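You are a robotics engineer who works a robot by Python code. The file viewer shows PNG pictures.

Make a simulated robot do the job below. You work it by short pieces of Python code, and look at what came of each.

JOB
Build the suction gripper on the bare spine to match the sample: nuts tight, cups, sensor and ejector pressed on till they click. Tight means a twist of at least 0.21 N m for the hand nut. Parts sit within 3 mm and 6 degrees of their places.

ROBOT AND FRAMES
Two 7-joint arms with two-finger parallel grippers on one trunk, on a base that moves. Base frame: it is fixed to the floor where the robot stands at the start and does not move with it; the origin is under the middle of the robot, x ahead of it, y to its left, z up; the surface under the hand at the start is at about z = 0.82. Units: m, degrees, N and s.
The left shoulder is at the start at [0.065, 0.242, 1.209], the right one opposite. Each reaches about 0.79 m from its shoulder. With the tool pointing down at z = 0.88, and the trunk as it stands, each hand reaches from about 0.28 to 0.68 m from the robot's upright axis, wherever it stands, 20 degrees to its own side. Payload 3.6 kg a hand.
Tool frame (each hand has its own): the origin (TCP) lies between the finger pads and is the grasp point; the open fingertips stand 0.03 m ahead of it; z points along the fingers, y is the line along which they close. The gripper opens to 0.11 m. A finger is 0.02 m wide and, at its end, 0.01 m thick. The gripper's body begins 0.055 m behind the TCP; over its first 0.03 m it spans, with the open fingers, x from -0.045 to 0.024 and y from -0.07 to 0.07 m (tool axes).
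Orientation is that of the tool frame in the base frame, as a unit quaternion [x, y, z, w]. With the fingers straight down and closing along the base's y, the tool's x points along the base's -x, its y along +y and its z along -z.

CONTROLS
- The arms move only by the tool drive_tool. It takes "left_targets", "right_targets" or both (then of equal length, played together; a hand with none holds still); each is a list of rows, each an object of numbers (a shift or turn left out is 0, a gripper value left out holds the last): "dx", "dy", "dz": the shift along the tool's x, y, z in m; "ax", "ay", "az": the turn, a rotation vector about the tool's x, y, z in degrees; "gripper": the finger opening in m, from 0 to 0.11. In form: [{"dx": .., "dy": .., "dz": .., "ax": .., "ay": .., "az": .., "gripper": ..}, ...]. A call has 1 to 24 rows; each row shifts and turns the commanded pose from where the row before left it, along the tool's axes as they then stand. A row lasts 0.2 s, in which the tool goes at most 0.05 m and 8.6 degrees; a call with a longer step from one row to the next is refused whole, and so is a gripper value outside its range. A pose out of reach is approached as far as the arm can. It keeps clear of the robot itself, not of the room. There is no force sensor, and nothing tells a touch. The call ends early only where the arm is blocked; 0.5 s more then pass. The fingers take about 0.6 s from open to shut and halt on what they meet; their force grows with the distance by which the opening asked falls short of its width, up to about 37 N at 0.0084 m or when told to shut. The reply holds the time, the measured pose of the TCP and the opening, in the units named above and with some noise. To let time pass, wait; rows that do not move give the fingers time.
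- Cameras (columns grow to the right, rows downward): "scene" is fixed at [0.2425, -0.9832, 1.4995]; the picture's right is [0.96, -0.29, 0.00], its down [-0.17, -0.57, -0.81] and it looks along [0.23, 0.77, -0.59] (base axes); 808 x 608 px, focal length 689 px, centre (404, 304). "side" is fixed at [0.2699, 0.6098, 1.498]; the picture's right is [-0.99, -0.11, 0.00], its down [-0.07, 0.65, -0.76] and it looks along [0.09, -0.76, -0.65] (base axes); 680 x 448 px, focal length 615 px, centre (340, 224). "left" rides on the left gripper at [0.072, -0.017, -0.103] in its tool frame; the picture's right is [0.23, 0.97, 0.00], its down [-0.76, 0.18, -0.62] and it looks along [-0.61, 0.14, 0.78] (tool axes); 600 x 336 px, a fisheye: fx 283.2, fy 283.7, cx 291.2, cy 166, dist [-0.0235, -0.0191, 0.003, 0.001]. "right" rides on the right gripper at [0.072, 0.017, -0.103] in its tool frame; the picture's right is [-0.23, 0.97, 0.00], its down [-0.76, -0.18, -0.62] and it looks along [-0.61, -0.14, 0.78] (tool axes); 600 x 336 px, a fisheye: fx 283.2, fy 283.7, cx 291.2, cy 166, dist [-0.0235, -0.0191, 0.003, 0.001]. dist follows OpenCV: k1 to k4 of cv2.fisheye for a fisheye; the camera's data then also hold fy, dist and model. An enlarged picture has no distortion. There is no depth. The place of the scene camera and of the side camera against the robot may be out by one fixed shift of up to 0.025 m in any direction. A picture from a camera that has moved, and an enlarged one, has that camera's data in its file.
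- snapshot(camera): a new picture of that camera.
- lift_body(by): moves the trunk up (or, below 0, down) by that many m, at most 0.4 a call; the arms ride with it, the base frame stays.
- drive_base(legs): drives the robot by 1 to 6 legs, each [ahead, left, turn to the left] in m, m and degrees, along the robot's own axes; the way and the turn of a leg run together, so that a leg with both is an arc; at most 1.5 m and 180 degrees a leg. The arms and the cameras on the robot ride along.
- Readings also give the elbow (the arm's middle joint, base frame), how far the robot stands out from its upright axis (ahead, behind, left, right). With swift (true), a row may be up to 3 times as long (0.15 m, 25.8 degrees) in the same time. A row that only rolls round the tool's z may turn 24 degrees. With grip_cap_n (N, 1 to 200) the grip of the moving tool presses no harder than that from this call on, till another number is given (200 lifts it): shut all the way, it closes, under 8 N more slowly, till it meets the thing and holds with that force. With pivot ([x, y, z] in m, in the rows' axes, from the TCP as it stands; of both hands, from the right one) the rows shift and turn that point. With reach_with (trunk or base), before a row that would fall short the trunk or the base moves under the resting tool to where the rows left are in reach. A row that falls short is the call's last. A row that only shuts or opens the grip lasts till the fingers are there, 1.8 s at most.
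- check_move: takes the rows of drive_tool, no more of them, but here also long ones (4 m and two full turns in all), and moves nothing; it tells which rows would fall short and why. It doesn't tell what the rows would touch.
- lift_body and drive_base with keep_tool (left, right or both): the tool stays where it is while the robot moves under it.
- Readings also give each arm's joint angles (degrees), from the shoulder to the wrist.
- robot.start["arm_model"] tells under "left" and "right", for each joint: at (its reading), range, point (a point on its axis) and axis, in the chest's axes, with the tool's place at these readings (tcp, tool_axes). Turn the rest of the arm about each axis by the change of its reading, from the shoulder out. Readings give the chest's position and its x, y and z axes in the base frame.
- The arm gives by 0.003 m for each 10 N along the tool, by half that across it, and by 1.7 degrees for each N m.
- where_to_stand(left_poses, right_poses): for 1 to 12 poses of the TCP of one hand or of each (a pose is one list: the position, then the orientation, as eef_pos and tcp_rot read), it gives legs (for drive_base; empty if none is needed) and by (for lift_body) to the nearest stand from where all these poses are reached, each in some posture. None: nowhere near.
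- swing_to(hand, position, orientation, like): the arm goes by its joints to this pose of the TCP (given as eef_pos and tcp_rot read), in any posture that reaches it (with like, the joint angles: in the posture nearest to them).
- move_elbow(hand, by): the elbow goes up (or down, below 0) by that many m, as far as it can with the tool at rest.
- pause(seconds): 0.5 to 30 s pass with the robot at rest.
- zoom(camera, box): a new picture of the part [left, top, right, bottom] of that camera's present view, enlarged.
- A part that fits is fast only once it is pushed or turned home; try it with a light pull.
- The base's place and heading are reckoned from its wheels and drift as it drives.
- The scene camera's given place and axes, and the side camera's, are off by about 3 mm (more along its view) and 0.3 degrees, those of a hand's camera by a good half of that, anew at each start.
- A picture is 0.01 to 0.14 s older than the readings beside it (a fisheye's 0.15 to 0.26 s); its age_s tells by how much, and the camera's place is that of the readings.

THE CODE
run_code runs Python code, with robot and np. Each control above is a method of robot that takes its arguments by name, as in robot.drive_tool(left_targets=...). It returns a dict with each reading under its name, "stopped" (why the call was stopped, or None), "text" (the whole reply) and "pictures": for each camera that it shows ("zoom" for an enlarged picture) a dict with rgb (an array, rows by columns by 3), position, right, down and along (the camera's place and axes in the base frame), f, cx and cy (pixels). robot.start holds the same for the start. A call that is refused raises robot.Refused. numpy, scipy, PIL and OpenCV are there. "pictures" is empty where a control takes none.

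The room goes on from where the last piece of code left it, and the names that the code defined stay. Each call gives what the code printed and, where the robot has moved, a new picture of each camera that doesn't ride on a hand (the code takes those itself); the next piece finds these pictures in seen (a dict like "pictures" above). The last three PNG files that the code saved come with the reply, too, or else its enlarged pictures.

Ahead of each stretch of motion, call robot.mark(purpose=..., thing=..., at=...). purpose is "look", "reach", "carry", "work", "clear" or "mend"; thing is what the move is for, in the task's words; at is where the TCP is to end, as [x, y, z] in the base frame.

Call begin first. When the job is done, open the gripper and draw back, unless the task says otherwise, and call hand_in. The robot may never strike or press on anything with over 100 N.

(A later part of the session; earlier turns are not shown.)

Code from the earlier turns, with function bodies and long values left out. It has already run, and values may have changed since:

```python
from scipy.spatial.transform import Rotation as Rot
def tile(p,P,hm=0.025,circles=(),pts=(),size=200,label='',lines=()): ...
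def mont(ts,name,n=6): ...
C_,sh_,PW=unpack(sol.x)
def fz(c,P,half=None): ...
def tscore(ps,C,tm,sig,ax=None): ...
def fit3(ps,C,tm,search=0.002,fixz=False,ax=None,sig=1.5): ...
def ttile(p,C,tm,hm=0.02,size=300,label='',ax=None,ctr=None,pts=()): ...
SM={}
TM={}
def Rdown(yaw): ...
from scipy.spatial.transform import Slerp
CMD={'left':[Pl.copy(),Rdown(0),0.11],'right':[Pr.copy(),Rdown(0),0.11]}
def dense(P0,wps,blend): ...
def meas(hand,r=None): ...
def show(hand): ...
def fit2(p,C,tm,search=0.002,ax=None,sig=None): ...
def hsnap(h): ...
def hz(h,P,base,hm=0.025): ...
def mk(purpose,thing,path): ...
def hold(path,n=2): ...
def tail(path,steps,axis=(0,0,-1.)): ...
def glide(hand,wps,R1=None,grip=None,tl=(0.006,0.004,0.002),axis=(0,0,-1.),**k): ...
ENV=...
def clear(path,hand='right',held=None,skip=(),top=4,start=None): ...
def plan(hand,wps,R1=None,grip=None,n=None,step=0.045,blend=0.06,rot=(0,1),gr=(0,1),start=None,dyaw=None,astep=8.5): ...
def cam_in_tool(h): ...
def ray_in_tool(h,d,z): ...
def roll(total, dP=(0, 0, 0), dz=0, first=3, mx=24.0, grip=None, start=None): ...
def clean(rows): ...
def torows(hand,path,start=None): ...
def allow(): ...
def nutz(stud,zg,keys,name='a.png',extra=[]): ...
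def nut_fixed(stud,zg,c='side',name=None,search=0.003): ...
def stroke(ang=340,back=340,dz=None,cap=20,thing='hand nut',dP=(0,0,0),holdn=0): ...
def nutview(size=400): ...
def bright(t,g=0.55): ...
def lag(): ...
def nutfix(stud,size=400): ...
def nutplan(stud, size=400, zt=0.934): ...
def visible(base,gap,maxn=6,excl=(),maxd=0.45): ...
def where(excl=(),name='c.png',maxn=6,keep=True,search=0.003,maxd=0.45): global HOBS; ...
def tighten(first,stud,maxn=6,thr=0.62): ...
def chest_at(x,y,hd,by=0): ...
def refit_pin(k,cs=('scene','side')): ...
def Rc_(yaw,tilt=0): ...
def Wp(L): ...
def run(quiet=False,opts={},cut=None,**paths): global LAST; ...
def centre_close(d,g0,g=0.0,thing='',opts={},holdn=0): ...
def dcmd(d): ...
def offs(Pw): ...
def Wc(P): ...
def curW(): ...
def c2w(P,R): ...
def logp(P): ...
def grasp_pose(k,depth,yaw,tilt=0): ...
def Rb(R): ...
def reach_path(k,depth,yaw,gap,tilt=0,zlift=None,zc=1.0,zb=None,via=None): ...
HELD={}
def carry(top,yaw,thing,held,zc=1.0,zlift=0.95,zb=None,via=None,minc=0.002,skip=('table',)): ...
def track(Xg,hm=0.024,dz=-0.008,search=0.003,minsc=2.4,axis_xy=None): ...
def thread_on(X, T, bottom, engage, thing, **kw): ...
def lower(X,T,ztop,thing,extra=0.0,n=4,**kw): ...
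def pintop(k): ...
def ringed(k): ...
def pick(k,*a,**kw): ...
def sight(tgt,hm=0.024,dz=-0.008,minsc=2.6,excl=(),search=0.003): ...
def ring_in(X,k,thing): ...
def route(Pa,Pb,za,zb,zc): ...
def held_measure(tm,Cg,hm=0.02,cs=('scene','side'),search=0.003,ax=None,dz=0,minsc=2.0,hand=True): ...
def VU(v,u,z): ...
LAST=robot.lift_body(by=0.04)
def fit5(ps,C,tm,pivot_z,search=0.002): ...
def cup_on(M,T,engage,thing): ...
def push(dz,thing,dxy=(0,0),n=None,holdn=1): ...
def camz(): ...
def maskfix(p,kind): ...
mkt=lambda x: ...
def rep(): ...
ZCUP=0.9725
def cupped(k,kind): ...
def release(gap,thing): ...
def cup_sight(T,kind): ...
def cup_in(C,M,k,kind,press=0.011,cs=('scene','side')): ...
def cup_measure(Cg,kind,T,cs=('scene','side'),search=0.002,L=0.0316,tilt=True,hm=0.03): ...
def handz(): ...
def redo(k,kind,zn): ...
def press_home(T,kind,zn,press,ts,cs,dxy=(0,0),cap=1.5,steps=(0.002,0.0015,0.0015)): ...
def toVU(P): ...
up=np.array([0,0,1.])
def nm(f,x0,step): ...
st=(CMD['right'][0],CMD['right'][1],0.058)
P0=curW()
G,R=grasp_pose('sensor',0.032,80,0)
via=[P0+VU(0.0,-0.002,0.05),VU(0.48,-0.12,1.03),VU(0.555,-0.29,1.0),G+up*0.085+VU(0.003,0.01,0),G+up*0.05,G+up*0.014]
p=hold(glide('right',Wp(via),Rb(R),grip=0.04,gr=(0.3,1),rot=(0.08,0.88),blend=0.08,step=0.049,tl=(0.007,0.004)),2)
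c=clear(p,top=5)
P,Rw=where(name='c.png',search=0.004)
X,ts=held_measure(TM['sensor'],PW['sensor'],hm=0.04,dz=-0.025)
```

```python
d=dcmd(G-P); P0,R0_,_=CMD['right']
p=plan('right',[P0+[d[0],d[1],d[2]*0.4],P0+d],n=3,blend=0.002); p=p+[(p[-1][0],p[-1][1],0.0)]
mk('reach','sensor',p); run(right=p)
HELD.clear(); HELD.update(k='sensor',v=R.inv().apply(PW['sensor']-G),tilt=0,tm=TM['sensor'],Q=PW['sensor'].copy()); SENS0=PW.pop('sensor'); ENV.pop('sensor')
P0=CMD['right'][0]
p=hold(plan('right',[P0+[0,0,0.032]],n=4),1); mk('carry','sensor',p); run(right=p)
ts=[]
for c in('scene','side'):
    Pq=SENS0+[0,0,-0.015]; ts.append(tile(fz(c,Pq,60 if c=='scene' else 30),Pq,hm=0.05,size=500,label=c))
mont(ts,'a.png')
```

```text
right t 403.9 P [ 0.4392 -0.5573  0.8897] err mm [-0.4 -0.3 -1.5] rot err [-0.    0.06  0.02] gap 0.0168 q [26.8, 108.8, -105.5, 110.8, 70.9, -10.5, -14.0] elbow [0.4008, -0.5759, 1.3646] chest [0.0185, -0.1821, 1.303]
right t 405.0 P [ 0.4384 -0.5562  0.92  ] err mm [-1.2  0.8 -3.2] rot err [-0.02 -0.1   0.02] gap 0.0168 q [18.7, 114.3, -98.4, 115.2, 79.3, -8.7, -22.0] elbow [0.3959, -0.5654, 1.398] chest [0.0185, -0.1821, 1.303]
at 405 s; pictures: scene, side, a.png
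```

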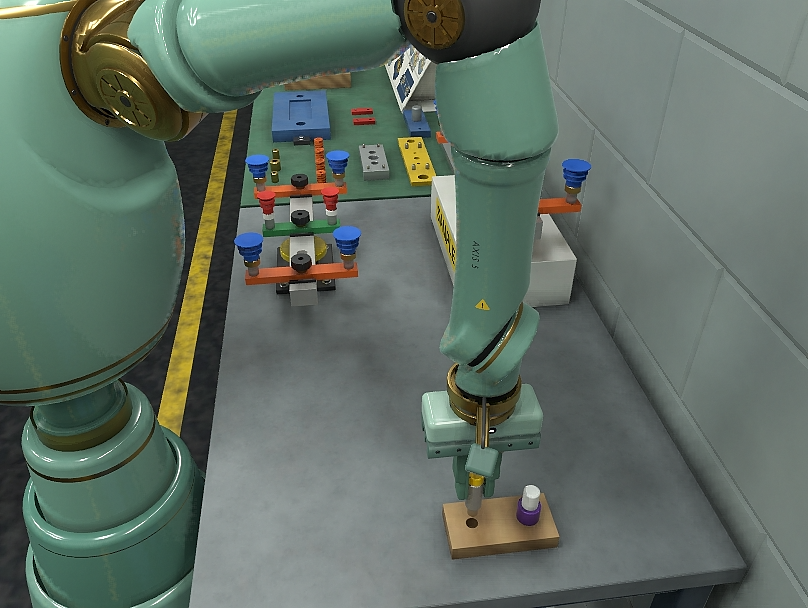

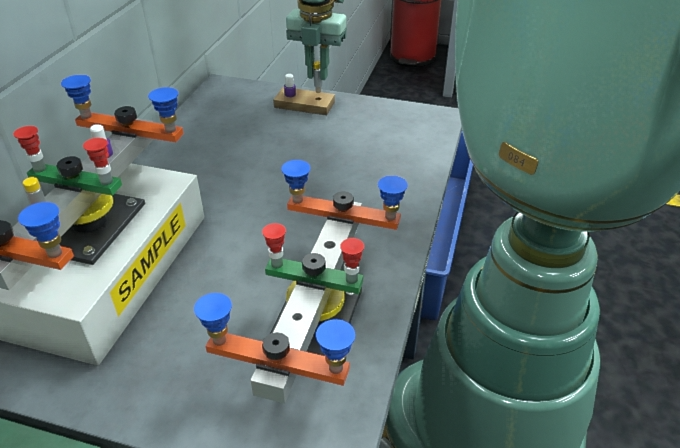

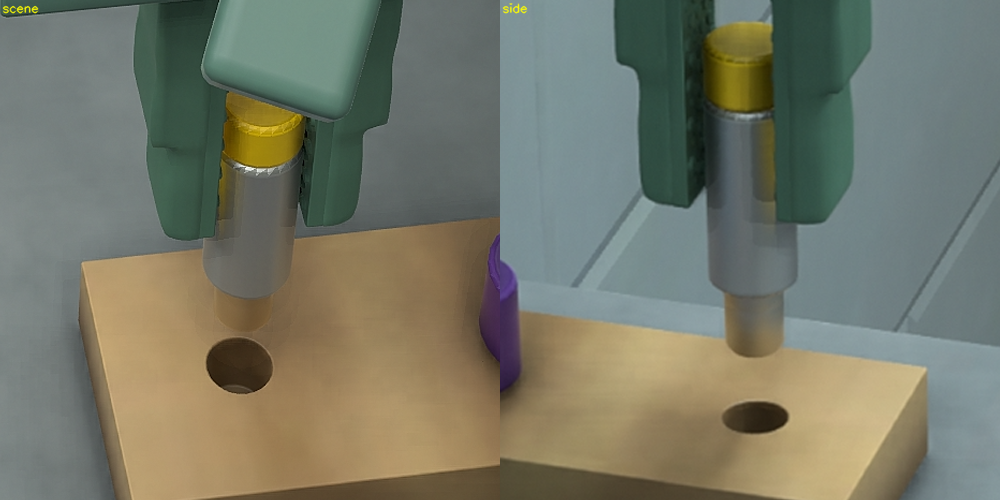

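```python
T=PW['holeS'].copy(); LS=0.067; top=T+[0,0,LS+0.005]
P0=curW(); hov=top-Rdown(80).apply(HELD['v'])
via=[P0+up*0.025+VU(0.002,0.01,0),VU(0.555,-0.29,1.01),VU(0.465,-0.08,1.065),hov*[1,1,0]+VU(0.008,-0.018,1.06),hov+up*0.035,hov]
carry(top,80,'sensor',held=(0.009,-0.003,0.064,0.006),via=via,minc=0.004,skip=('table','spine'))
ts=[]
for c in('scene','side'):
    Pq=top+[0,0,-0.04]; ts.append(tile(fz(c,Pq,45),Pq,hm=0.05,size=500,label=c))
ts.append(tile(hz('right',Pq,hsnap('right'),0.05),Pq,hm=0.05,size=500))
mont(ts,'a.png')
```

```text
clear: [('block', 18.3, 0), ('cupBf', 23.2, 14), ('cupAf', 25.8, 11), ('ejector', 31.2, 0)] of 24
right t 410.1 P [0.3775 0.1023 0.971 ] err mm [-0.8 -1.2 -0.8] rot err [ 0.01  0.22 -0.14] gap 0.0168 q [54.6, 11.0, -57.5, 81.9, 94.3, -129.3, 67.6] elbow [0.4067, -0.1809, 1.1166] chest [0.0192, -0.1811, 1.301]
at 410 s; pictures: scene, side, a.png
```

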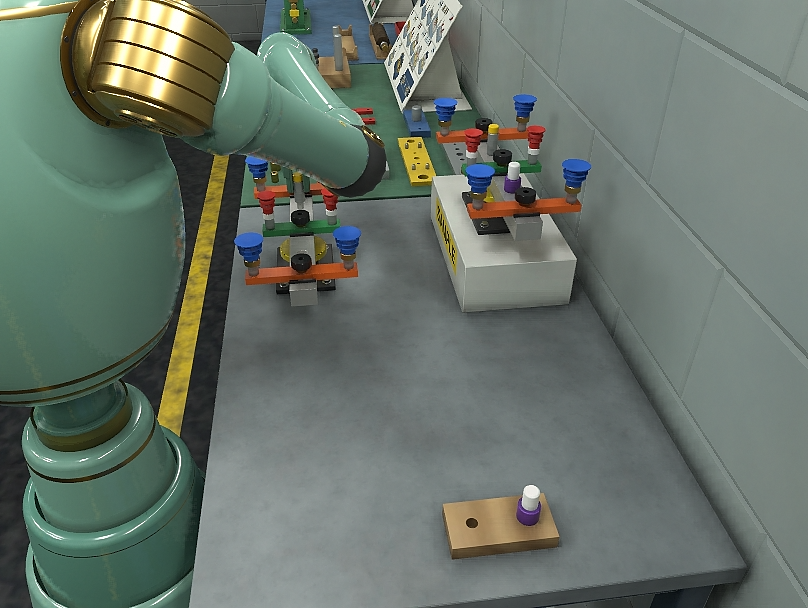

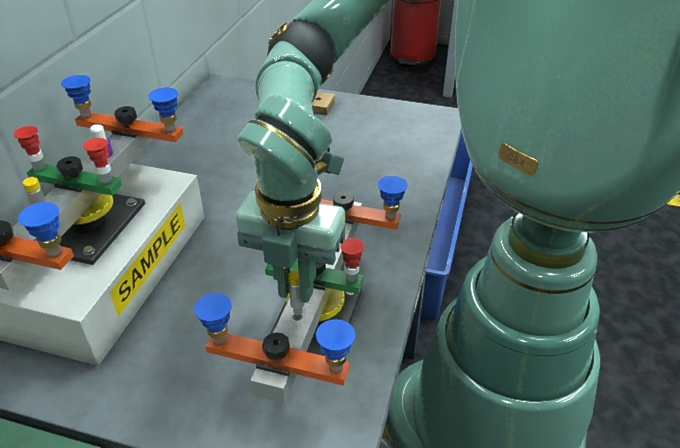

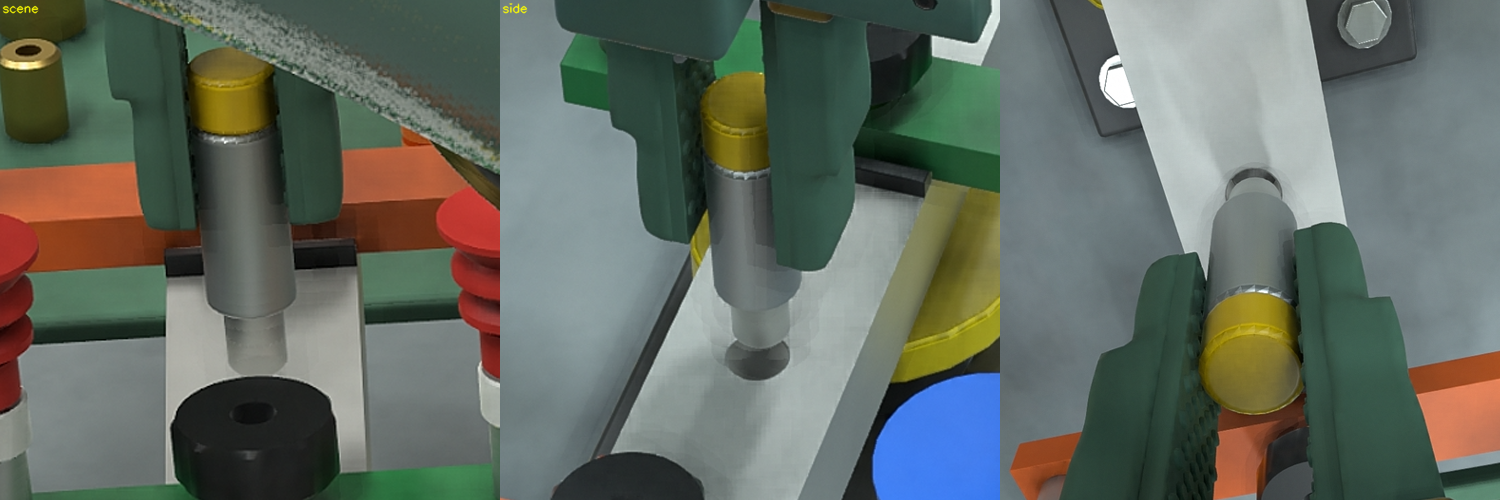

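```python
P,Rw=where(name=None,search=0.004); logp(P)
Cg=P+Rw.apply(HELD['v'])
ps=[fz('scene',Cg-[0,0,0.035],36),fz('side',Cg-[0,0,0.035],45),hz('right',Cg-[0,0,0.035],hsnap('right'),0.045)]
def tmS(q): return [('c',-0.0015,0.0087,(110,250)),('c',-0.0111,0.0088,(-45,45)),('y',-0.047,-0.036,0.0089),('c',q[0],0.0085,(-60,60)),('y',-0.064,-0.057,q[1]),('c',q[2],q[1]-0.0004,(-65,65))]
q=np.array([-0.051,0.006,-0.0665])
for it in range(3):
    Cs,axs=fit5(ps,Cg,tmS(q),-0.035,0.002)
    r=nm(lambda x:-tscore(ps,Cs,tmS(q+x/1e3),2.0,axs),np.zeros(3),0.5); q=q+r.x/1e3; Cg=Cs
    print(Cs,np.degrees(axs[:2]),q*1e3,[round(float(tscore([p_],Cs,tmS(q),1.5,axs)),1) for p_ in ps])
mont([ttile(p_,Cs,tmS(q),hm=0.045,size=500,ctr=Cs-[0,0,0.038],ax=axs) for p_ in ps],'a.png')
tip=Cs+axs*(q[2]-0.0003); print('tip off',(tip-T)*1e3,'in tool',Rw.inv().apply(Cs-P))
Xh,s=fit2(ps[1],T,[('c',0,0.0064,(-100,100))],0.002); print('hole',(Xh-T)*1e3,s)
```

```text
['red_Bf']
locate: shift [-0.69 -1.47 -0.32] [-0.03  0.02 -0.02] res [0.02] TCP [0.3737 0.1088 0.9711] yaw 79.93 tilt [0.01 0.25]
[0.3745 0.1074 0.9745] [ 0.4663 -0.0332] [-51.8178   5.8333 -66.7506] [3.5, 3.1, 2.5]
[0.3742 0.1076 0.9748] [0.1958 0.1869] [-52.1073   5.82   -67.0188] [3.4, 3.1, 2.7]
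[0.3739 0.1077 0.9749] [-0.1071  0.2976] [-52.2125   5.8104 -67.14  ] [3.4, 3.1, 2.8]
tip off [-0.8502 -1.2136  6.5982] in tool [ 0.001  -0.0004 -0.0038]
hole [-0.0835 -0.0113 -0.0063] 4.484180310950223
at 410 s; pictures: a.png
```

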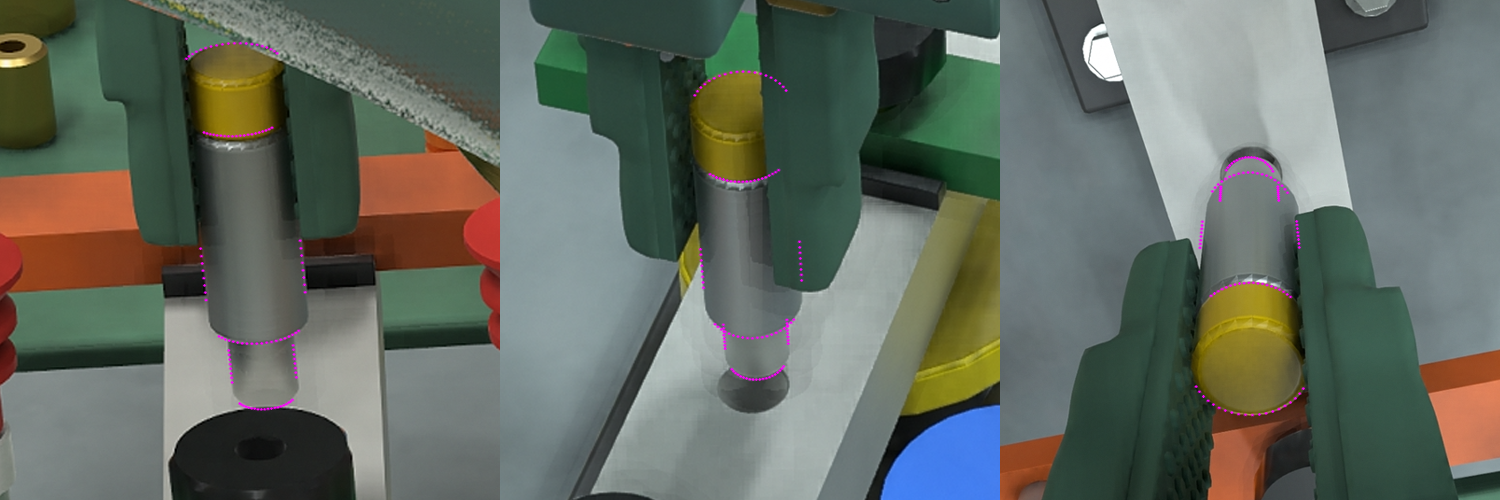

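```python
def tmS2(q): return [('c',q[3],0.0074,(130,230)),('c',q[4],0.0086,(-45,45)),('y',-0.049,-0.040,q[5]),('c',q[0],q[5]-0.0008,(-60,60)),('y',-0.065,-0.058,q[1]),('c',q[2],q[1]-0.0006,(-65,65))]
q=np.array([-0.0522,0.006,-0.0672,0.0,-0.0111,0.009])
Cg=Cs.copy(); ps2=ps[:2]
for it in range(3):
    Cs,axs=fit5(ps2,Cg,tmS2(q),-0.045,0.0008)
    free=[0,1,2,4,5]
    def qq(x):
        z=q.copy(); z[free]+=x/1e3; return z
    r=nm(lambda x:-tscore(ps2,Cs,tmS2(qq(x)),1.5,axs),np.zeros(5),0.3); q=qq(r.x); Cg=Cs
    print(Cs,np.degrees(axs[:2]),q*1e3,[round(float(tscore([p_],Cs,tmS2(q),1.5,axs)),1) for p_ in ps], 'tip',(Cs+axs*q[2]-T)*1e3)
mont([ttile(p_,Cs,tmS2(q),hm=0.042,size=640,ctr=Cs-[0,0,0.038],ax=axs) for p_ in ps2],'a.png')
```

```text
[0.3743 0.1073 0.9746] [0.1607 0.1686] [-52.1158   5.8707 -66.8328   0.     -11.6495   8.9689] [3.8, 3.3, 2.2] tip [-0.7735 -1.4091  6.8846]
[0.3743 0.107  0.9745] [ 0.104  -0.3434] [-52.0431   5.8372 -66.7626   0.     -11.6496   8.9692] [3.9, 3.3, 2.1] tip [-0.7759 -1.1759  6.8953]
[0.3743 0.107  0.9745] [ 0.108  -0.3891] [-52.0307   5.834  -66.757    0.     -11.623    8.9618] [3.9, 3.3, 2.1] tip [-0.7747 -1.1355  6.8792]
at 410 s; pictures: a.png
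```

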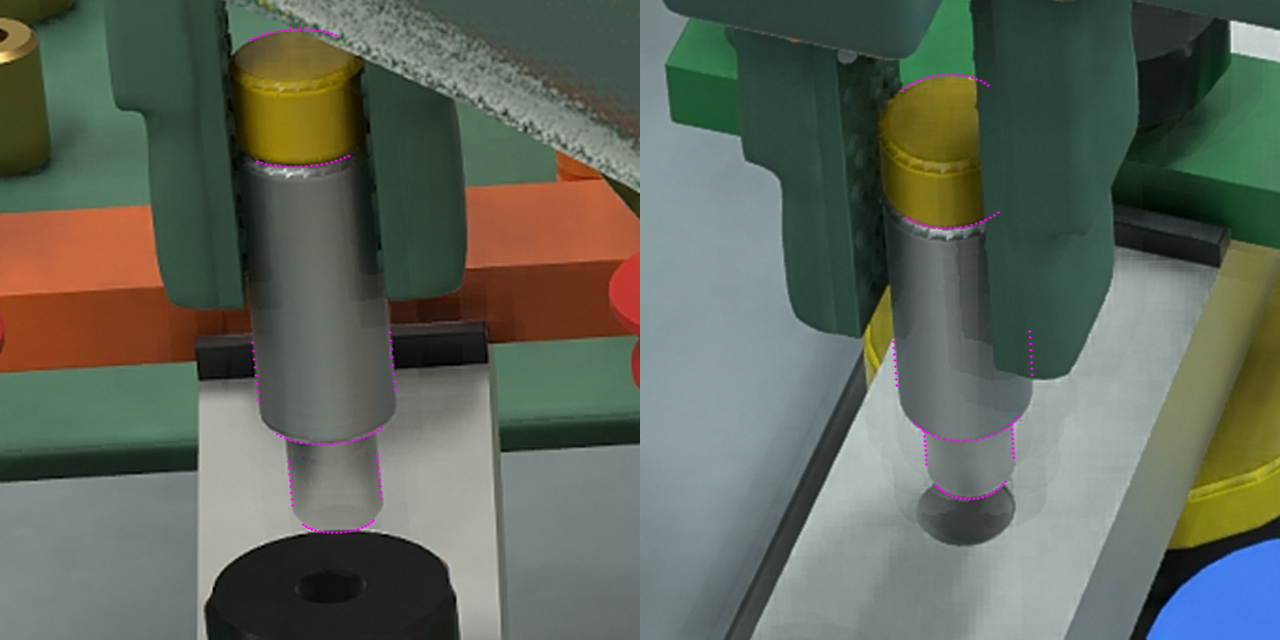

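```python
TMS=tmS2(q); TMS_up=TMS[:4]
def plug_measure(Cg,tm,T,Lp,search=0.002,size=400,cs=('scene','side'),piv=-0.03):
    ps=[fz(c,Cg-[0,0,0.033],36 if c=='scene' else 45) for c in cs]
    C,ax=fit5(ps,Cg,tm,piv,search); sc=[round(float(tscore([p_],C,tm,1.5,ax)),1) for p_ in ps]
    print('top',C,'tilt',np.round(np.degrees(ax[:2]),2),'tip off',np.round((C-ax*Lp-T)*1e3,2),sc)
    return C,ax,[ttile(p_,C,tm,hm=0.042,size=size,ctr=C-[0,0,0.035],ax=ax) for p_ in ps]
tip=Cs-axs*0.0672
d=dcmd(T-tip)*0.9; P0,R0_,_=CMD['right']; dz=-(tip[2]-T[2]+0.004)
p=hold([(P0+[d[0]*.8,d[1]*.8,dz*.12],R0_,None),(P0+[d[0],d[1],dz*.35],R0_,None),(P0+[d[0],d[1],dz*.58],R0_,None),(P0+[d[0],d[1],dz*.8],R0_,None),(P0+[d[0],d[1],dz],R0_,None)],1)
mk('carry','sensor',p); run(right=p)
C,ax,ts=plug_measure(np.r_[T[:2],Cs[2]+dz+0.001],TMS_up,T,0.0672,0.003); mont(ts,'a.png'); print('expected z',Cs[2]+dz)
```

```text
right t 411.4 P [0.3771 0.1058 0.9608] err mm [-1.9  1.3 -0.5] rot err [-0.15  0.23 -0.14] gap 0.0168 q [53.8, 10.3, -57.4, 79.9, 91.7, -127.3, 65.1] elbow [0.4009, -0.18, 1.113] chest [0.0192, -0.1813, 1.301]
top [0.3753 0.1089 0.9634] tilt [ 0.29 -0.77] tip off [ 0.03  1.23 -4.64] [3.9, 3.4]
expected z 0.9640640860892695
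at 411 s; pictures: scene, side, a.png
```

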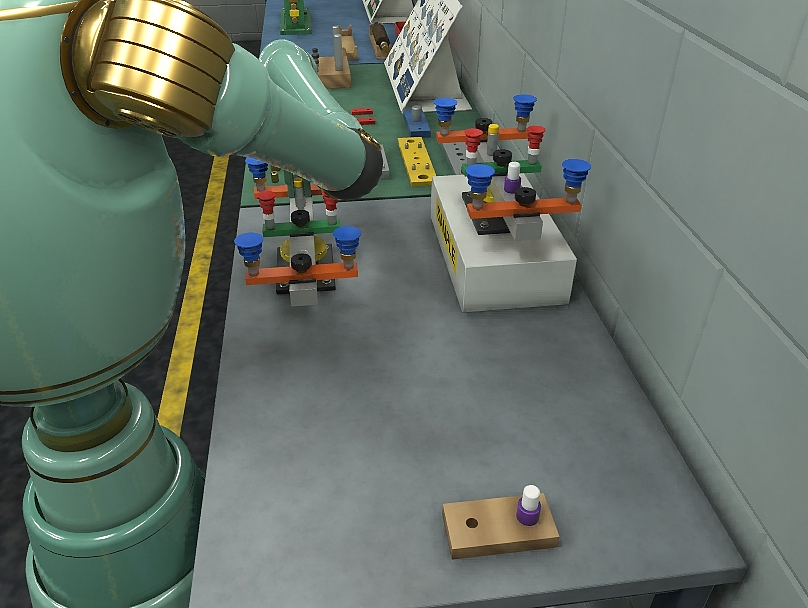

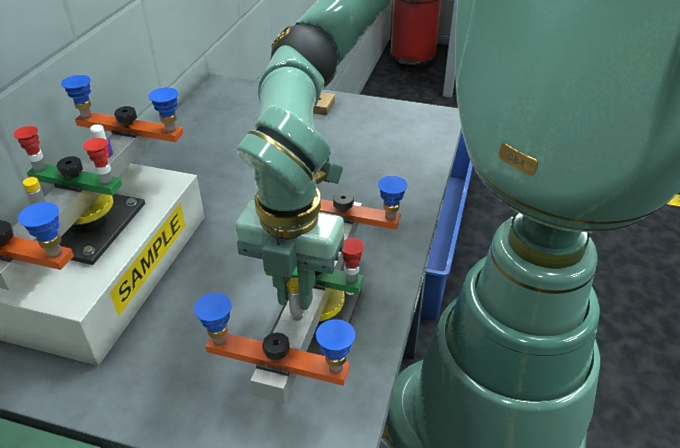

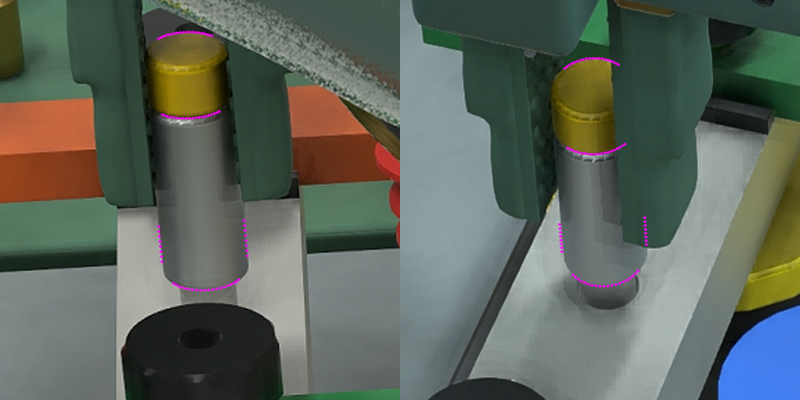

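```python
pss=[fz(c,SM['sens']-[0,0,0.02],34) for c in('scene','side')]
Csam=fit3(pss,SM['sens'],TMS[:2]+[('y',-0.024,-0.015,0.009),('y',-0.009,-0.003,0.0086)],0.0015); print('sample sensor top',Csam,'-> ours',Csam[2]-(1.0621-ZCUP))
ZS=0.9526
zn=CMD['right'][0][2]-(C[2]-ZS)
dxy=dcmd(T-(C-axs*0.03))[:2]*0.5; print(dxy)
push(zn-0.011-CMD['right'][0][2],'sensor',dxy=dxy,n=8,holdn=1)
C1,ax1,ts=plug_measure(np.r_[T[:2],ZS],TMS_up,T,0.0672,0.003,size=500); h1=handz(); show('right')
mont(ts,'a.png')
```

```text
sample sensor top [0.7091 0.0524 1.0428] -> ours 0.9531527948843418
[-0.0001 -0.0003]
top [0.375  0.1084 0.9535] tilt [-0.03 -0.92] tip off [  0.15   0.88 -14.58] [4.1, 3.1]
right t 413.3 P [0.3776 0.1044 0.9504] err mm [-1.3  0.1 10.9] rot err [-0.07  0.15  0.18] gap 0.0168 q [52.8, 9.9, -57.3, 78.4, 89.0, -124.9, 62.4] elbow [0.3969, -0.1827, 1.1102] chest [0.0176, -0.1843, 1.3011]
at 413 s; pictures: scene, side, a.png
```

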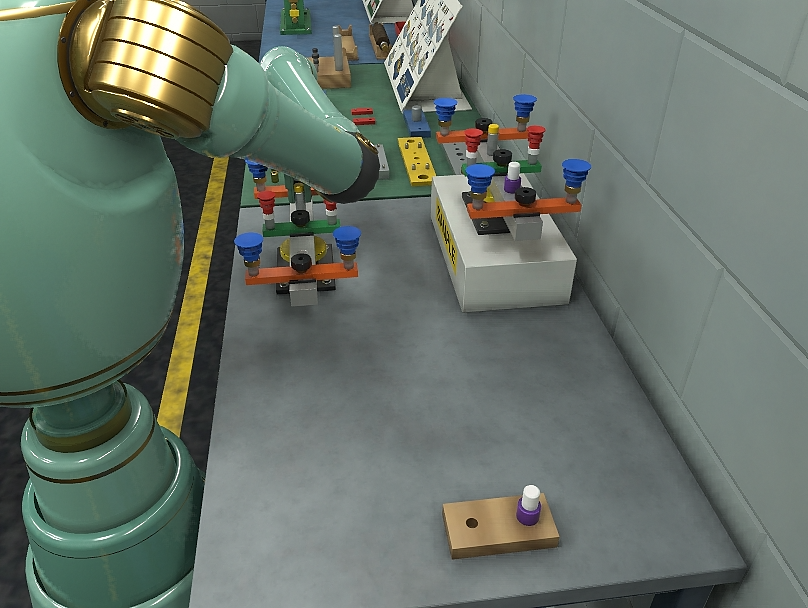

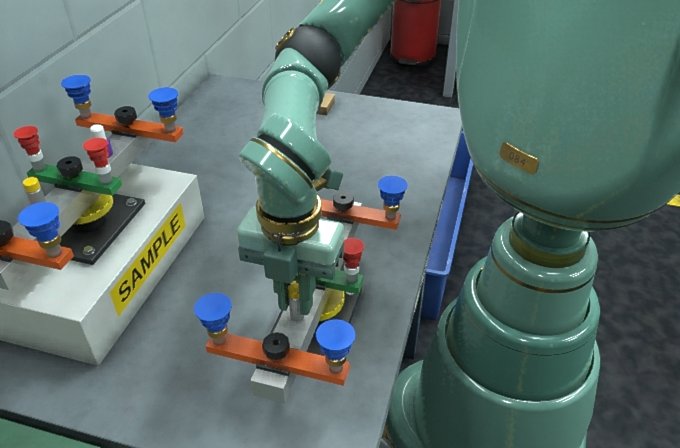

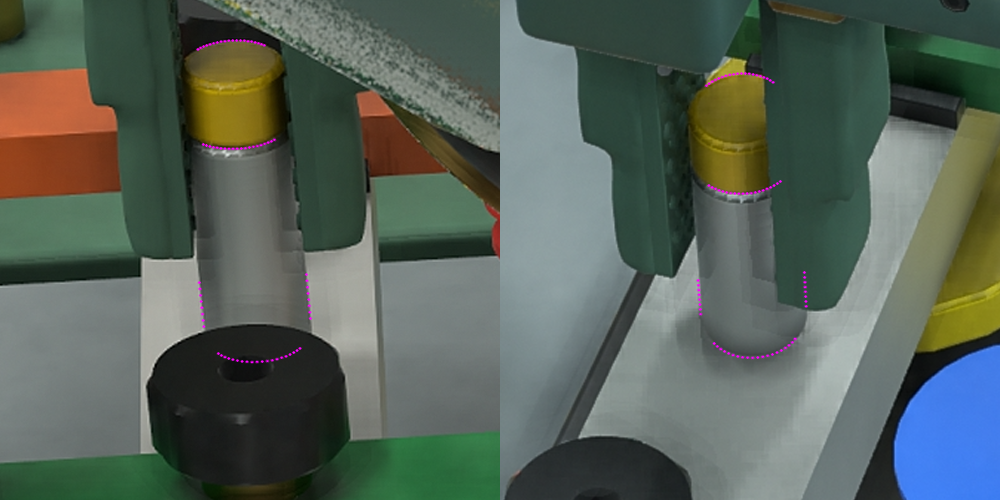

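```python
def pull_test(thing,zn,C1,tm,T,Lp,steps=(0.003,0.0025),cap=1.5):
    h1=handz(); ts=[]
    push(zn-0.0015-CMD['right'][0][2],thing,n=3,holdn=0)
    P0,R0_,_=CMD['right']; p=[(P0,R0_,0.0)]; mk('work',thing,p); run(right=hold(p,1),opts=dict(grip_cap_n=cap),quiet=True); print('loosened gap',LAST['right_finger_gap'])
    for s in steps:
        push(s,thing,n=2,holdn=1); C,ax,t=plug_measure(C1+[0,0,0.001],tm,T,Lp,0.003); ts+=t; dh=handz()-h1
        print('  aim %.1f: part rose %.2f hand rose %.2f'%((CMD['right'][0][2]-zn)*1e3,(C[2]-C1[2])*1e3,dh*1e3),'err',np.round((meas('right')[0]-CMD['right'][0])*1e3,1),LAST['right_finger_gap'])
        if C[2]-C1[2]>0.0008 or dh>0.002: break
    mont(ts,'a.png',4); return C
zn=zn+(C1[2]-ZS)
C2=pull_test('sensor',zn,C1,TMS_up,T,0.0672)
```

```text
loosened gap 0.0176
top [0.375  0.1082 0.9535] tilt [-0.18 -1.3 ] tip off [  0.24   1.19 -14.6 ] [4.1, 3.1]
  aim 1.5: part rose -0.02 hand rose -0.57 err [-1.2 -0.2 -2.6] 0.0176
top [0.375  0.1082 0.9535] tilt [-0.17 -1.32] tip off [  0.24   1.23 -14.59] [4.1, 3.2]
  aim 4.0: part rose -0.02 hand rose 1.44 err [-0.8 -0.9 -2.8] 0.0179
at 416 s; pictures: scene, side, a.png
```

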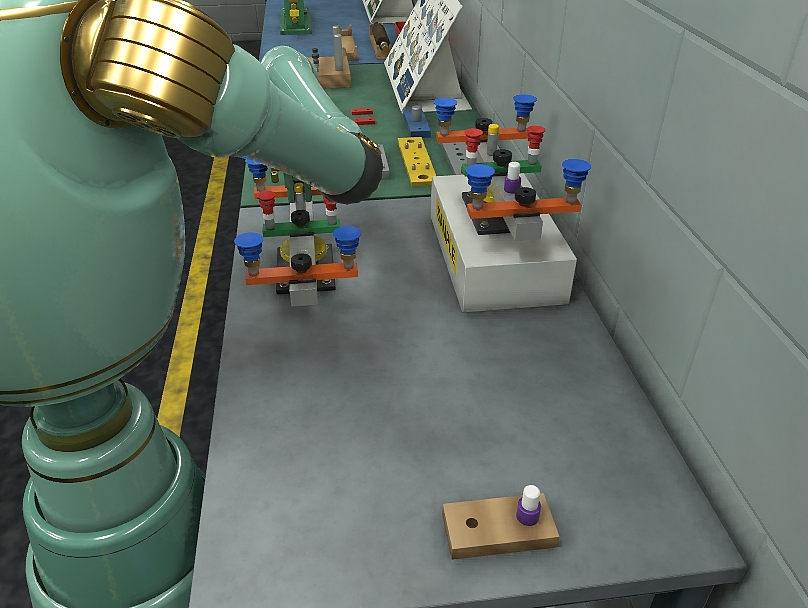

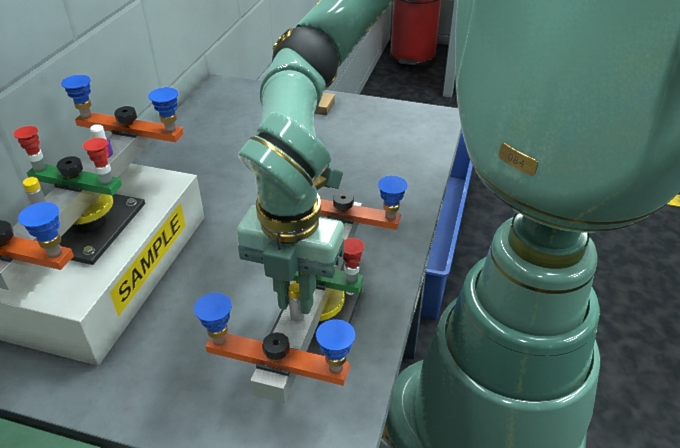

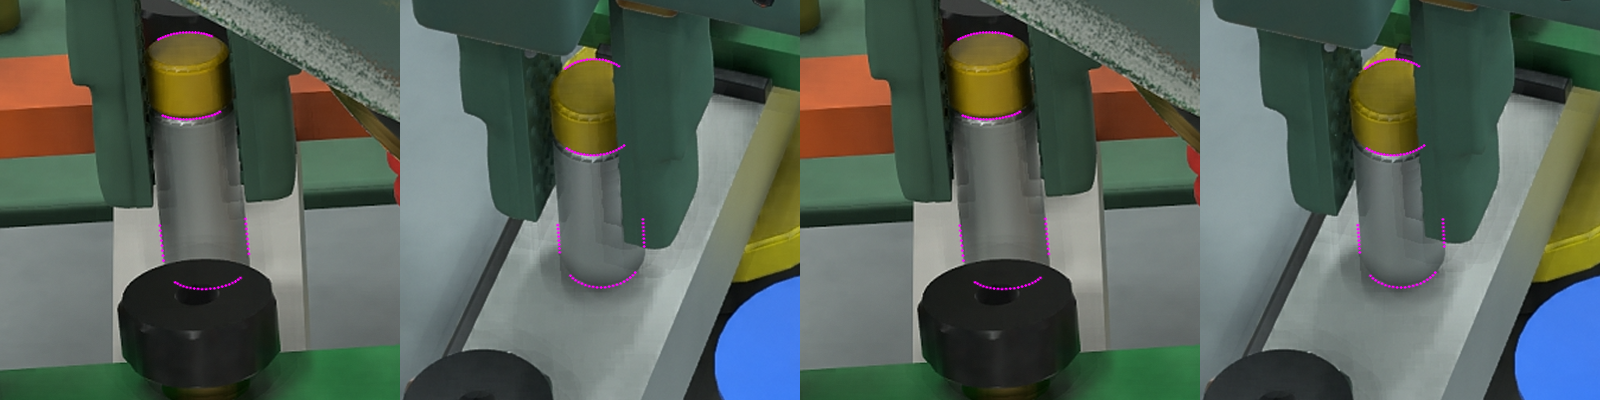

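```python
release(0.04,'sensor')
PW.pop('holeS'); SENSF=C2.copy(); ENV['sensorM']=('c',np.r_[T[:2],0.9535],0.009,0.9,0.9535)
P0=curW()
G,R=grasp_pose('ejector',0.0205,80,0)
via=[P0+VU(0.0,-0.002,0.075),VU(0.465,-0.08,1.035),VU(0.565,-0.29,1.0),G+up*0.08+VU(0.0,0.01,0),G+up*0.045,G+up*0.012]
p=hold(glide('right',Wp(via),Rb(R),rot=(0.08,0.88),blend=0.08,step=0.049,tl=(0.007,0.004)),2)
c=clear(p,top=5); assert c>0.004
t=robot.check_move(right_targets=torows('right',p[::-1][::int(np.ceil(len(p)/24))][::-1]))['text']; assert 'every row' in t,t
mk('reach','ejector',p); run(right=p,cut=len(p)-5)
P,Rw=where(name='c.png',search=0.004); print('TCP-G',np.round((P-G)*1e3,2))
X,ts=held_measure(TM['ejector'],PW['ejector'],hm=0.04,dz=-0.025); mont(ts,'a.png')
```

```text
clear: [('ejector', 7.0, 19), ('sensorM', 10.8, 0), ('spine', 20.5, 0), ('cupBf', 24.2, 3), ('cupAf', 30.4, 7)] of 23
right t 421.6 P [ 0.5017 -0.5708  0.9059] err mm [ 0.  -1.5 -2.5] rot err [-0.02 -0.1   0.18] gap 0.0399 q [31.4, 109.7, -101.0, 101.0, 117.3, -21.4, -55.3] elbow [0.3962, -0.5796, 1.3661] chest [0.02, -0.182, 1.3003]
['ejector']
locate: shift [-0.64  0.6   0.16] [0.02 0.02 0.01] res [0.01] TCP [ 0.5064 -0.5607  0.9045] yaw 80.07 tilt [ 0.01 -0.05]
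TCP-G [-0.76 -0.35  9.19]
part [ 0.5072 -0.5604  0.8868] res 0.1 (with hand [ 0.   -0.03 -0.01] )
at 422 s; pictures: scene, side, c.png, a.png
```

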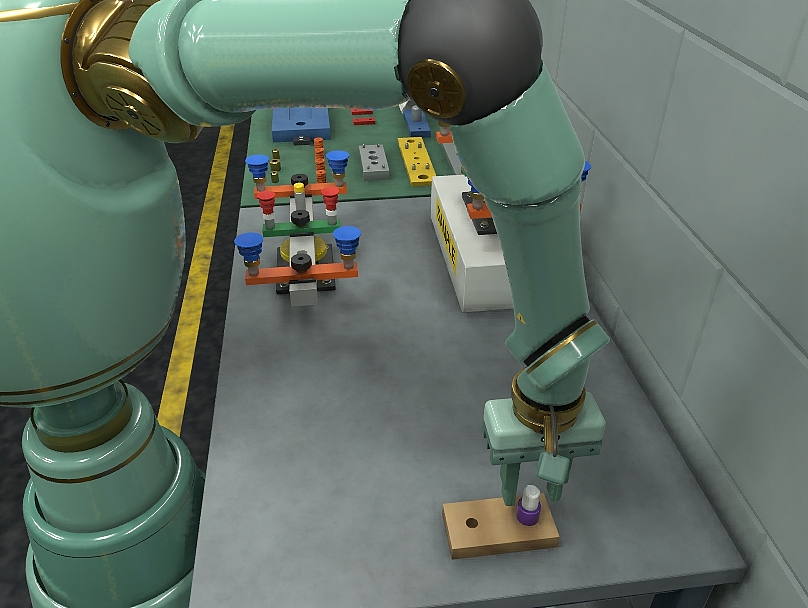

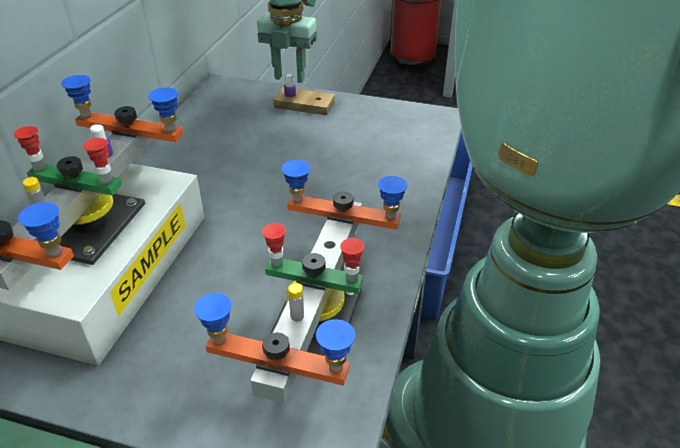

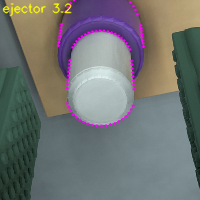

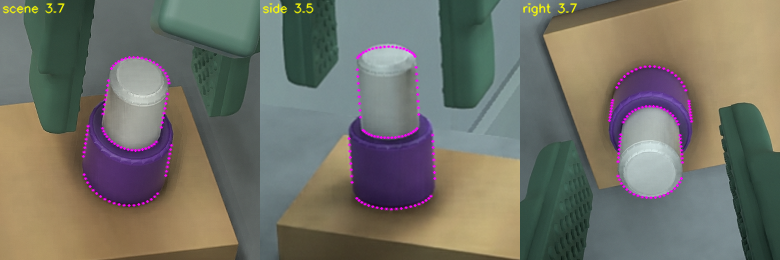

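```python
d=dcmd(G+up*0.001-P); P0,R0_,_=CMD['right']
p=plan('right',[P0+[d[0],d[1],d[2]*0.4],P0+d],n=2,blend=0.002); p=p+[(p[-1][0],p[-1][1],0.0)]
mk('reach','ejector',p); run(right=p)
P,Rw=where(name='c.png',search=0.003); print('TCP-G',np.round((P-G)*1e3,2))
X,ts=held_measure(TM['ejector'],PW['ejector'],hm=0.04,dz=-0.025); mont(ts,'a.png')
```

```text
right t 422.8 P [ 0.5016 -0.5694  0.8975] err mm [-0.9 -0.4 -2.7] rot err [-0.02 -0.1   0.18] gap 0.0163 q [31.2, 108.3, -101.2, 100.0, 117.0, -20.8, -54.9] elbow [0.3989, -0.577, 1.3618] chest [0.0201, -0.1819, 1.3003]
[]
TCP-G [0.37 0.5  2.52]
part [ 0.5072 -0.5604  0.8866] res [0.3, 0.1, 0.4] ['scene', 'side', 'right']
at 423 s; pictures: scene, side, a.png
```

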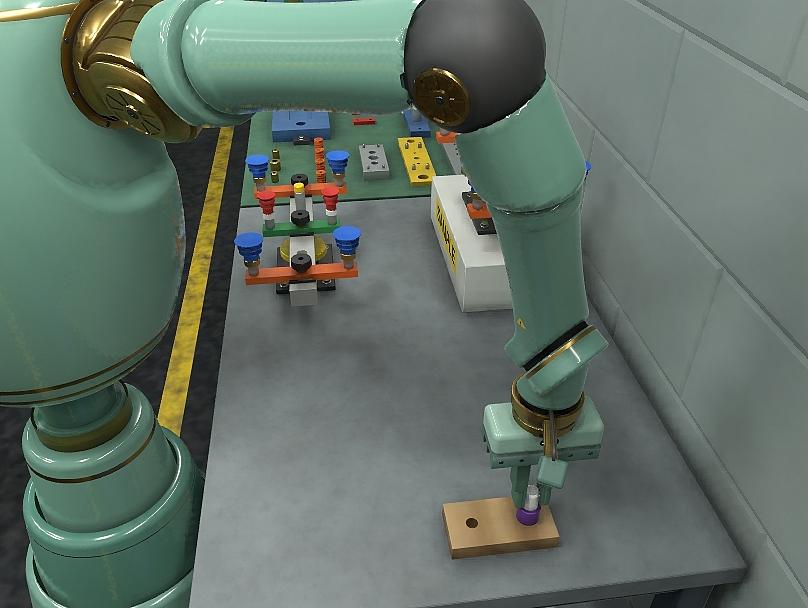

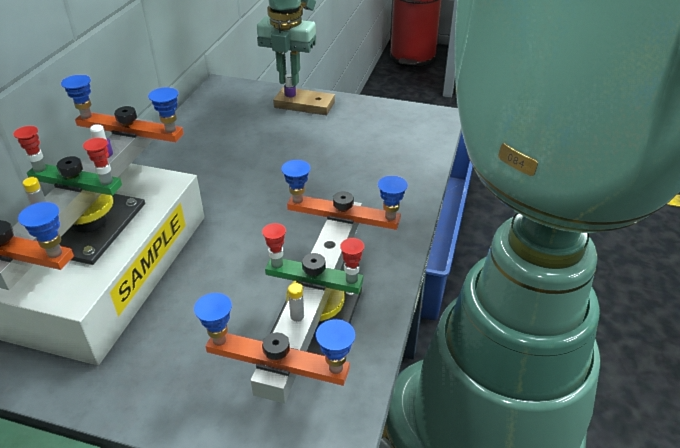

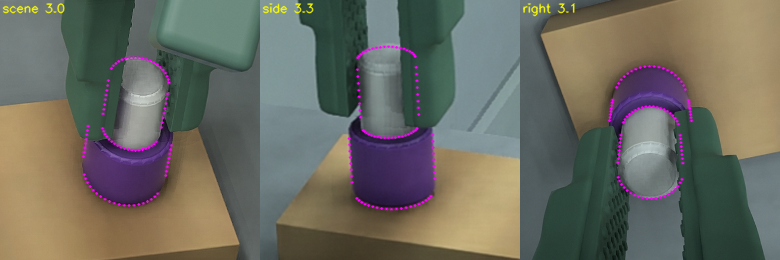

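```python
HELD.clear(); HELD.update(k='ejector',v=R.inv().apply(PW['ejector']-(G+up*0.0015)),tilt=0,tm=TM['ejector'],Q=PW['ejector'].copy()); EJ0=PW.pop('ejector'); ENV.pop('ejector')
T=PW['holeE'].copy(); top=T+[0,0,0.0455+0.016+0.0055]
P0=curW(); hov=top-Rdown(80).apply(HELD['v'])
Pc,Rc,_=CMD['right']
p1=[(Pc+[0,0,z],Rc,None) for z in(0.003,0.010,0.022)]
via=[P0+up*0.075,VU(0.565,-0.29,1.02),VU(0.455,-0.09,1.068),hov*[1,1,0]+VU(0.012,-0.012,1.062),hov+up*0.035,hov]
D=dense(Pc+[0,0,0.022],Wp(via[:-1])+[Wp([hov])[0]+[0,0,0.011]],0.08); s=np.r_[0,np.cumsum(np.linalg.norm(np.diff(D,axis=0),axis=1))]; L=s[-1]
head=[0.02,0.032,0.043]; tl_=[0.04,0.028,0.016]; m=int(np.ceil((L-sum(head)-sum(tl_))/0.048)); st=np.cumsum(head+[(L-sum(head)-sum(tl_))/m]*m+tl_)
Rend=Rb(Rdown(80)); sl=Slerp([0,1],Rot.concatenate([Rc,Rend]))
p2=[(np.array([np.interp(x,s,D[:,i]) for i in range(3)]),sl(min(1,x/L)),None) for x in st]
p=hold(tail(p1+p2,(0.005,0.004,0.002),(0,0,-1.)),2)
print(len(p),p[-1][0],Wp([hov])[0])
c=clear(p,held=(0.013,0.03,0.072,0.008),top=5,skip=('table','spine','block')); assert c>0.004
t=robot.check_move(right_targets=torows('right',p[::-1][::int(np.ceil(len(p)/24))][::-1]))['text']; assert 'every row' in t,t
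assert np.linalg.norm(p[-1][0]-Wp([hov])[0])<0.001
mk('carry','ejector',p); run(right=p,cut=len(p)-5)
ts=[]
for c in('scene','side'):
    Pq=top+[0,0,-0.04]; ts.append(tile(fz(c,Pq,45),Pq,hm=0.05,size=500,label=c))
ts.append(tile(hz('right',Pq,hsnap('right'),0.05),Pq,hm=0.05,size=500))
mont(ts,'a.png')
```

```text
25 [ 0.3531 -0.0343  0.9803] [ 0.3531 -0.0343  0.9803]
clear: [('cupAf', 18.5, 16), ('stand', 33.9, 22), ('pinAf', 41.6, 15), ('nutB', 43.1, 22), ('nutA', 43.1, 22)] of 25
right t 429.0 P [ 0.353  -0.0347  0.979 ] err mm [-0.1 -0.4 -1.3] rot err [-0.02 -0.1   0.18] gap 0.0163 q [48.5, 34.1, -63.2, 118.0, 104.1, -131.1, 84.7] elbow [0.4575, -0.2985, 1.1144] chest [0.0198, -0.181, 1.3006]
at 429 s; pictures: scene, side, a.png
```

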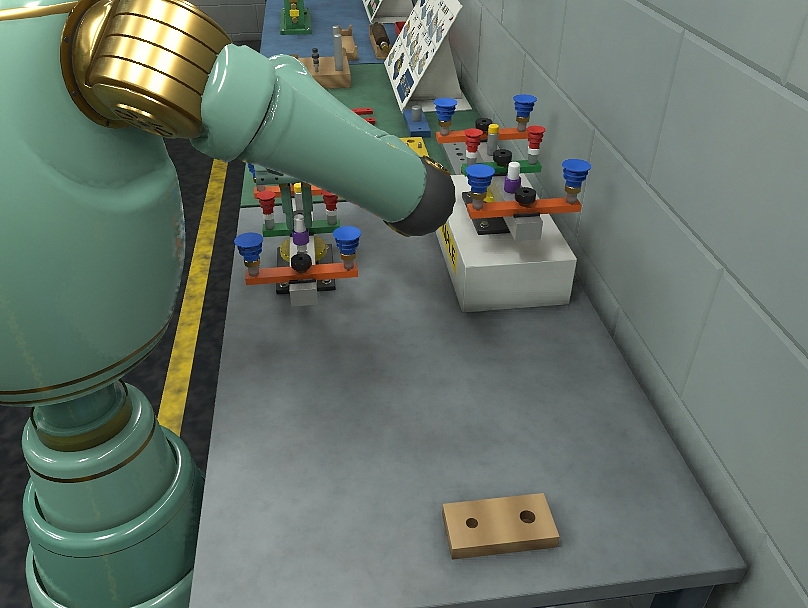

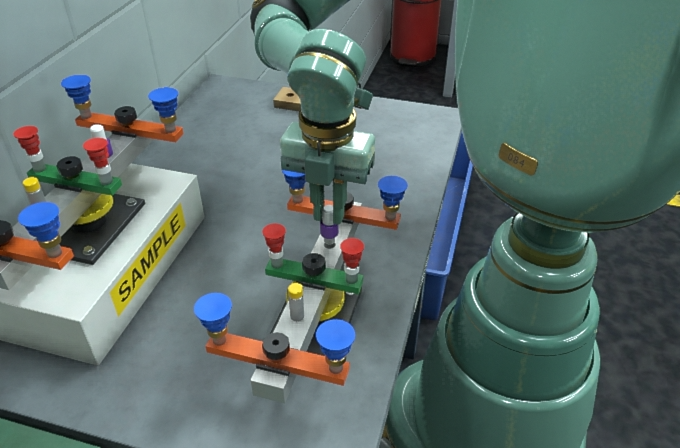

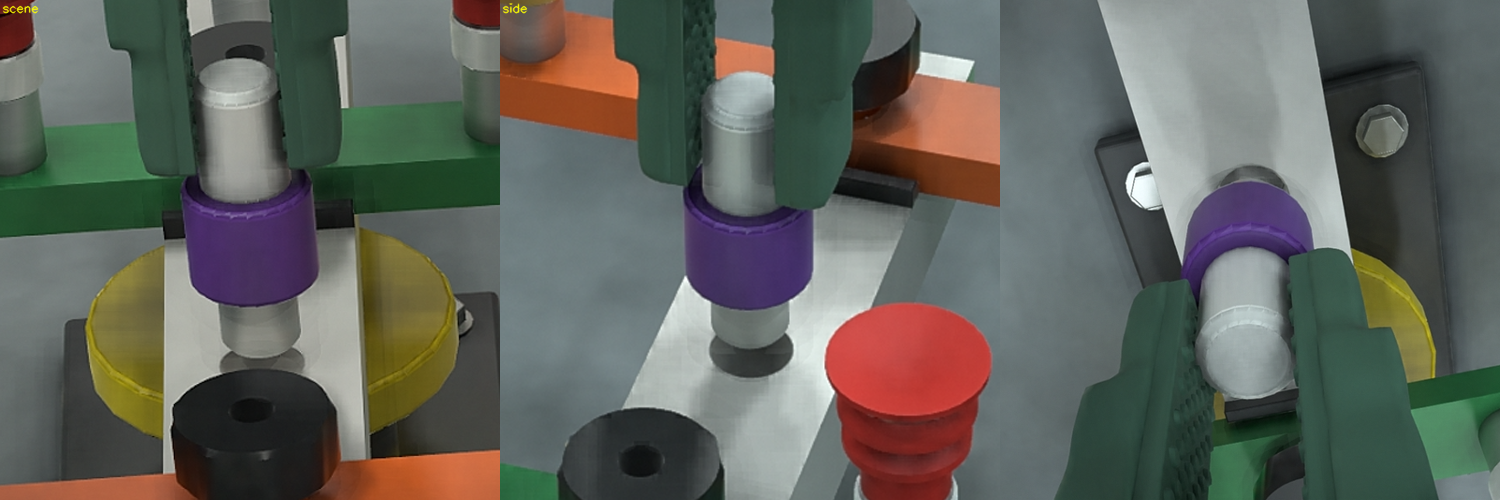

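```python
def tmE(q): return [('c',q[3],0.0077,(140,220)),('c',q[4],0.009,(-50,50)),('y',-0.042,-0.028,q[5]),('c',q[0],q[5]-0.0006,(-70,70)),('y',-0.058,-0.053,q[1]),('c',q[2],q[1]-0.0006,(-65,65))]
q=np.array([-0.045,0.0079,-0.060,0.0,-0.0227,0.0128])
Cg=top.copy(); ps2=[fz('scene',Cg-[0,0,0.033],36),fz('side',Cg-[0,0,0.033],45)]
for it in range(4):
    Ce,axe=fit5(ps2,Cg,tmE(q),-0.04,0.002 if it==0 else 0.0008)
    r=nm(lambda x:-tscore(ps2,Ce,tmE(qq(x)),2.0,axe),np.zeros(5),0.4); q=qq(r.x); Cg=Ce
    print(Ce,np.degrees(axe[:2]),q*1e3,[round(float(tscore([p_],Ce,tmE(q),1.5,axe)),1) for p_ in ps2], 'tip',(Ce+axe*q[2]-T)*1e3)
mont([ttile(p_,Ce,tmE(q),hm=0.042,size=640,ctr=Ce-[0,0,0.036],ax=axe) for p_ in ps2],'a.png')
Xh,s=fit2(ps2[1],T,[('c',0,0.0084,(-100,100))],0.002); print('hole',(Xh-T)*1e3,s)
TME=tmE(q); TME_up=TME[:4]
pss=[fz(c,SM['ej']-[0,0,0.02],34) for c in('scene','side')]
Csam=fit3(pss,SM['ej'],TME_up+[('y',-0.015,-0.004,0.0089)],0.0015); print('sample ejector top',Csam,'-> ours',Csam[2]-(1.0621-ZCUP))
mont([ttile(p_,Csam,TME_up,hm=0.036,size=400,ctr=Csam-[0,0,0.022]) for p_ in pss],'b.png')
```

```text
[ 0.3521 -0.0292  0.9672] [-0.0816  0.4514] [-44.9635   7.8858 -59.8528   0.     -22.8753  12.8916] [4.7, 4.5] tip [ 0.4485 -0.7048  6.4788]
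[ 0.3522 -0.0292  0.9672] [-0.0175  0.5122] [-44.9654   7.8814 -59.8359   0.     -22.8822  12.8936] [4.7, 4.5] tip [ 0.4219 -0.7559  6.4996]
[ 0.3522 -0.0292  0.9672] [-0.0146  0.5086] [-44.9632   7.8772 -59.838    0.     -22.8791  12.8906] [4.7, 4.5] tip [ 0.419  -0.7542  6.4958]
[ 0.3522 -0.0292  0.9672] [-0.0032  0.5027] [-44.9632   7.8772 -59.838    0.     -22.8791  12.8906] [4.7, 4.5] tip [ 0.4154 -0.7513  6.4939]
hole [ 0.1363 -0.0145  0.0365] 5.480610248160312
sample ejector top [ 0.686  -0.0852  1.0363] -> ours 0.9466555117701122
at 429 s; pictures: a.png, b.png
```

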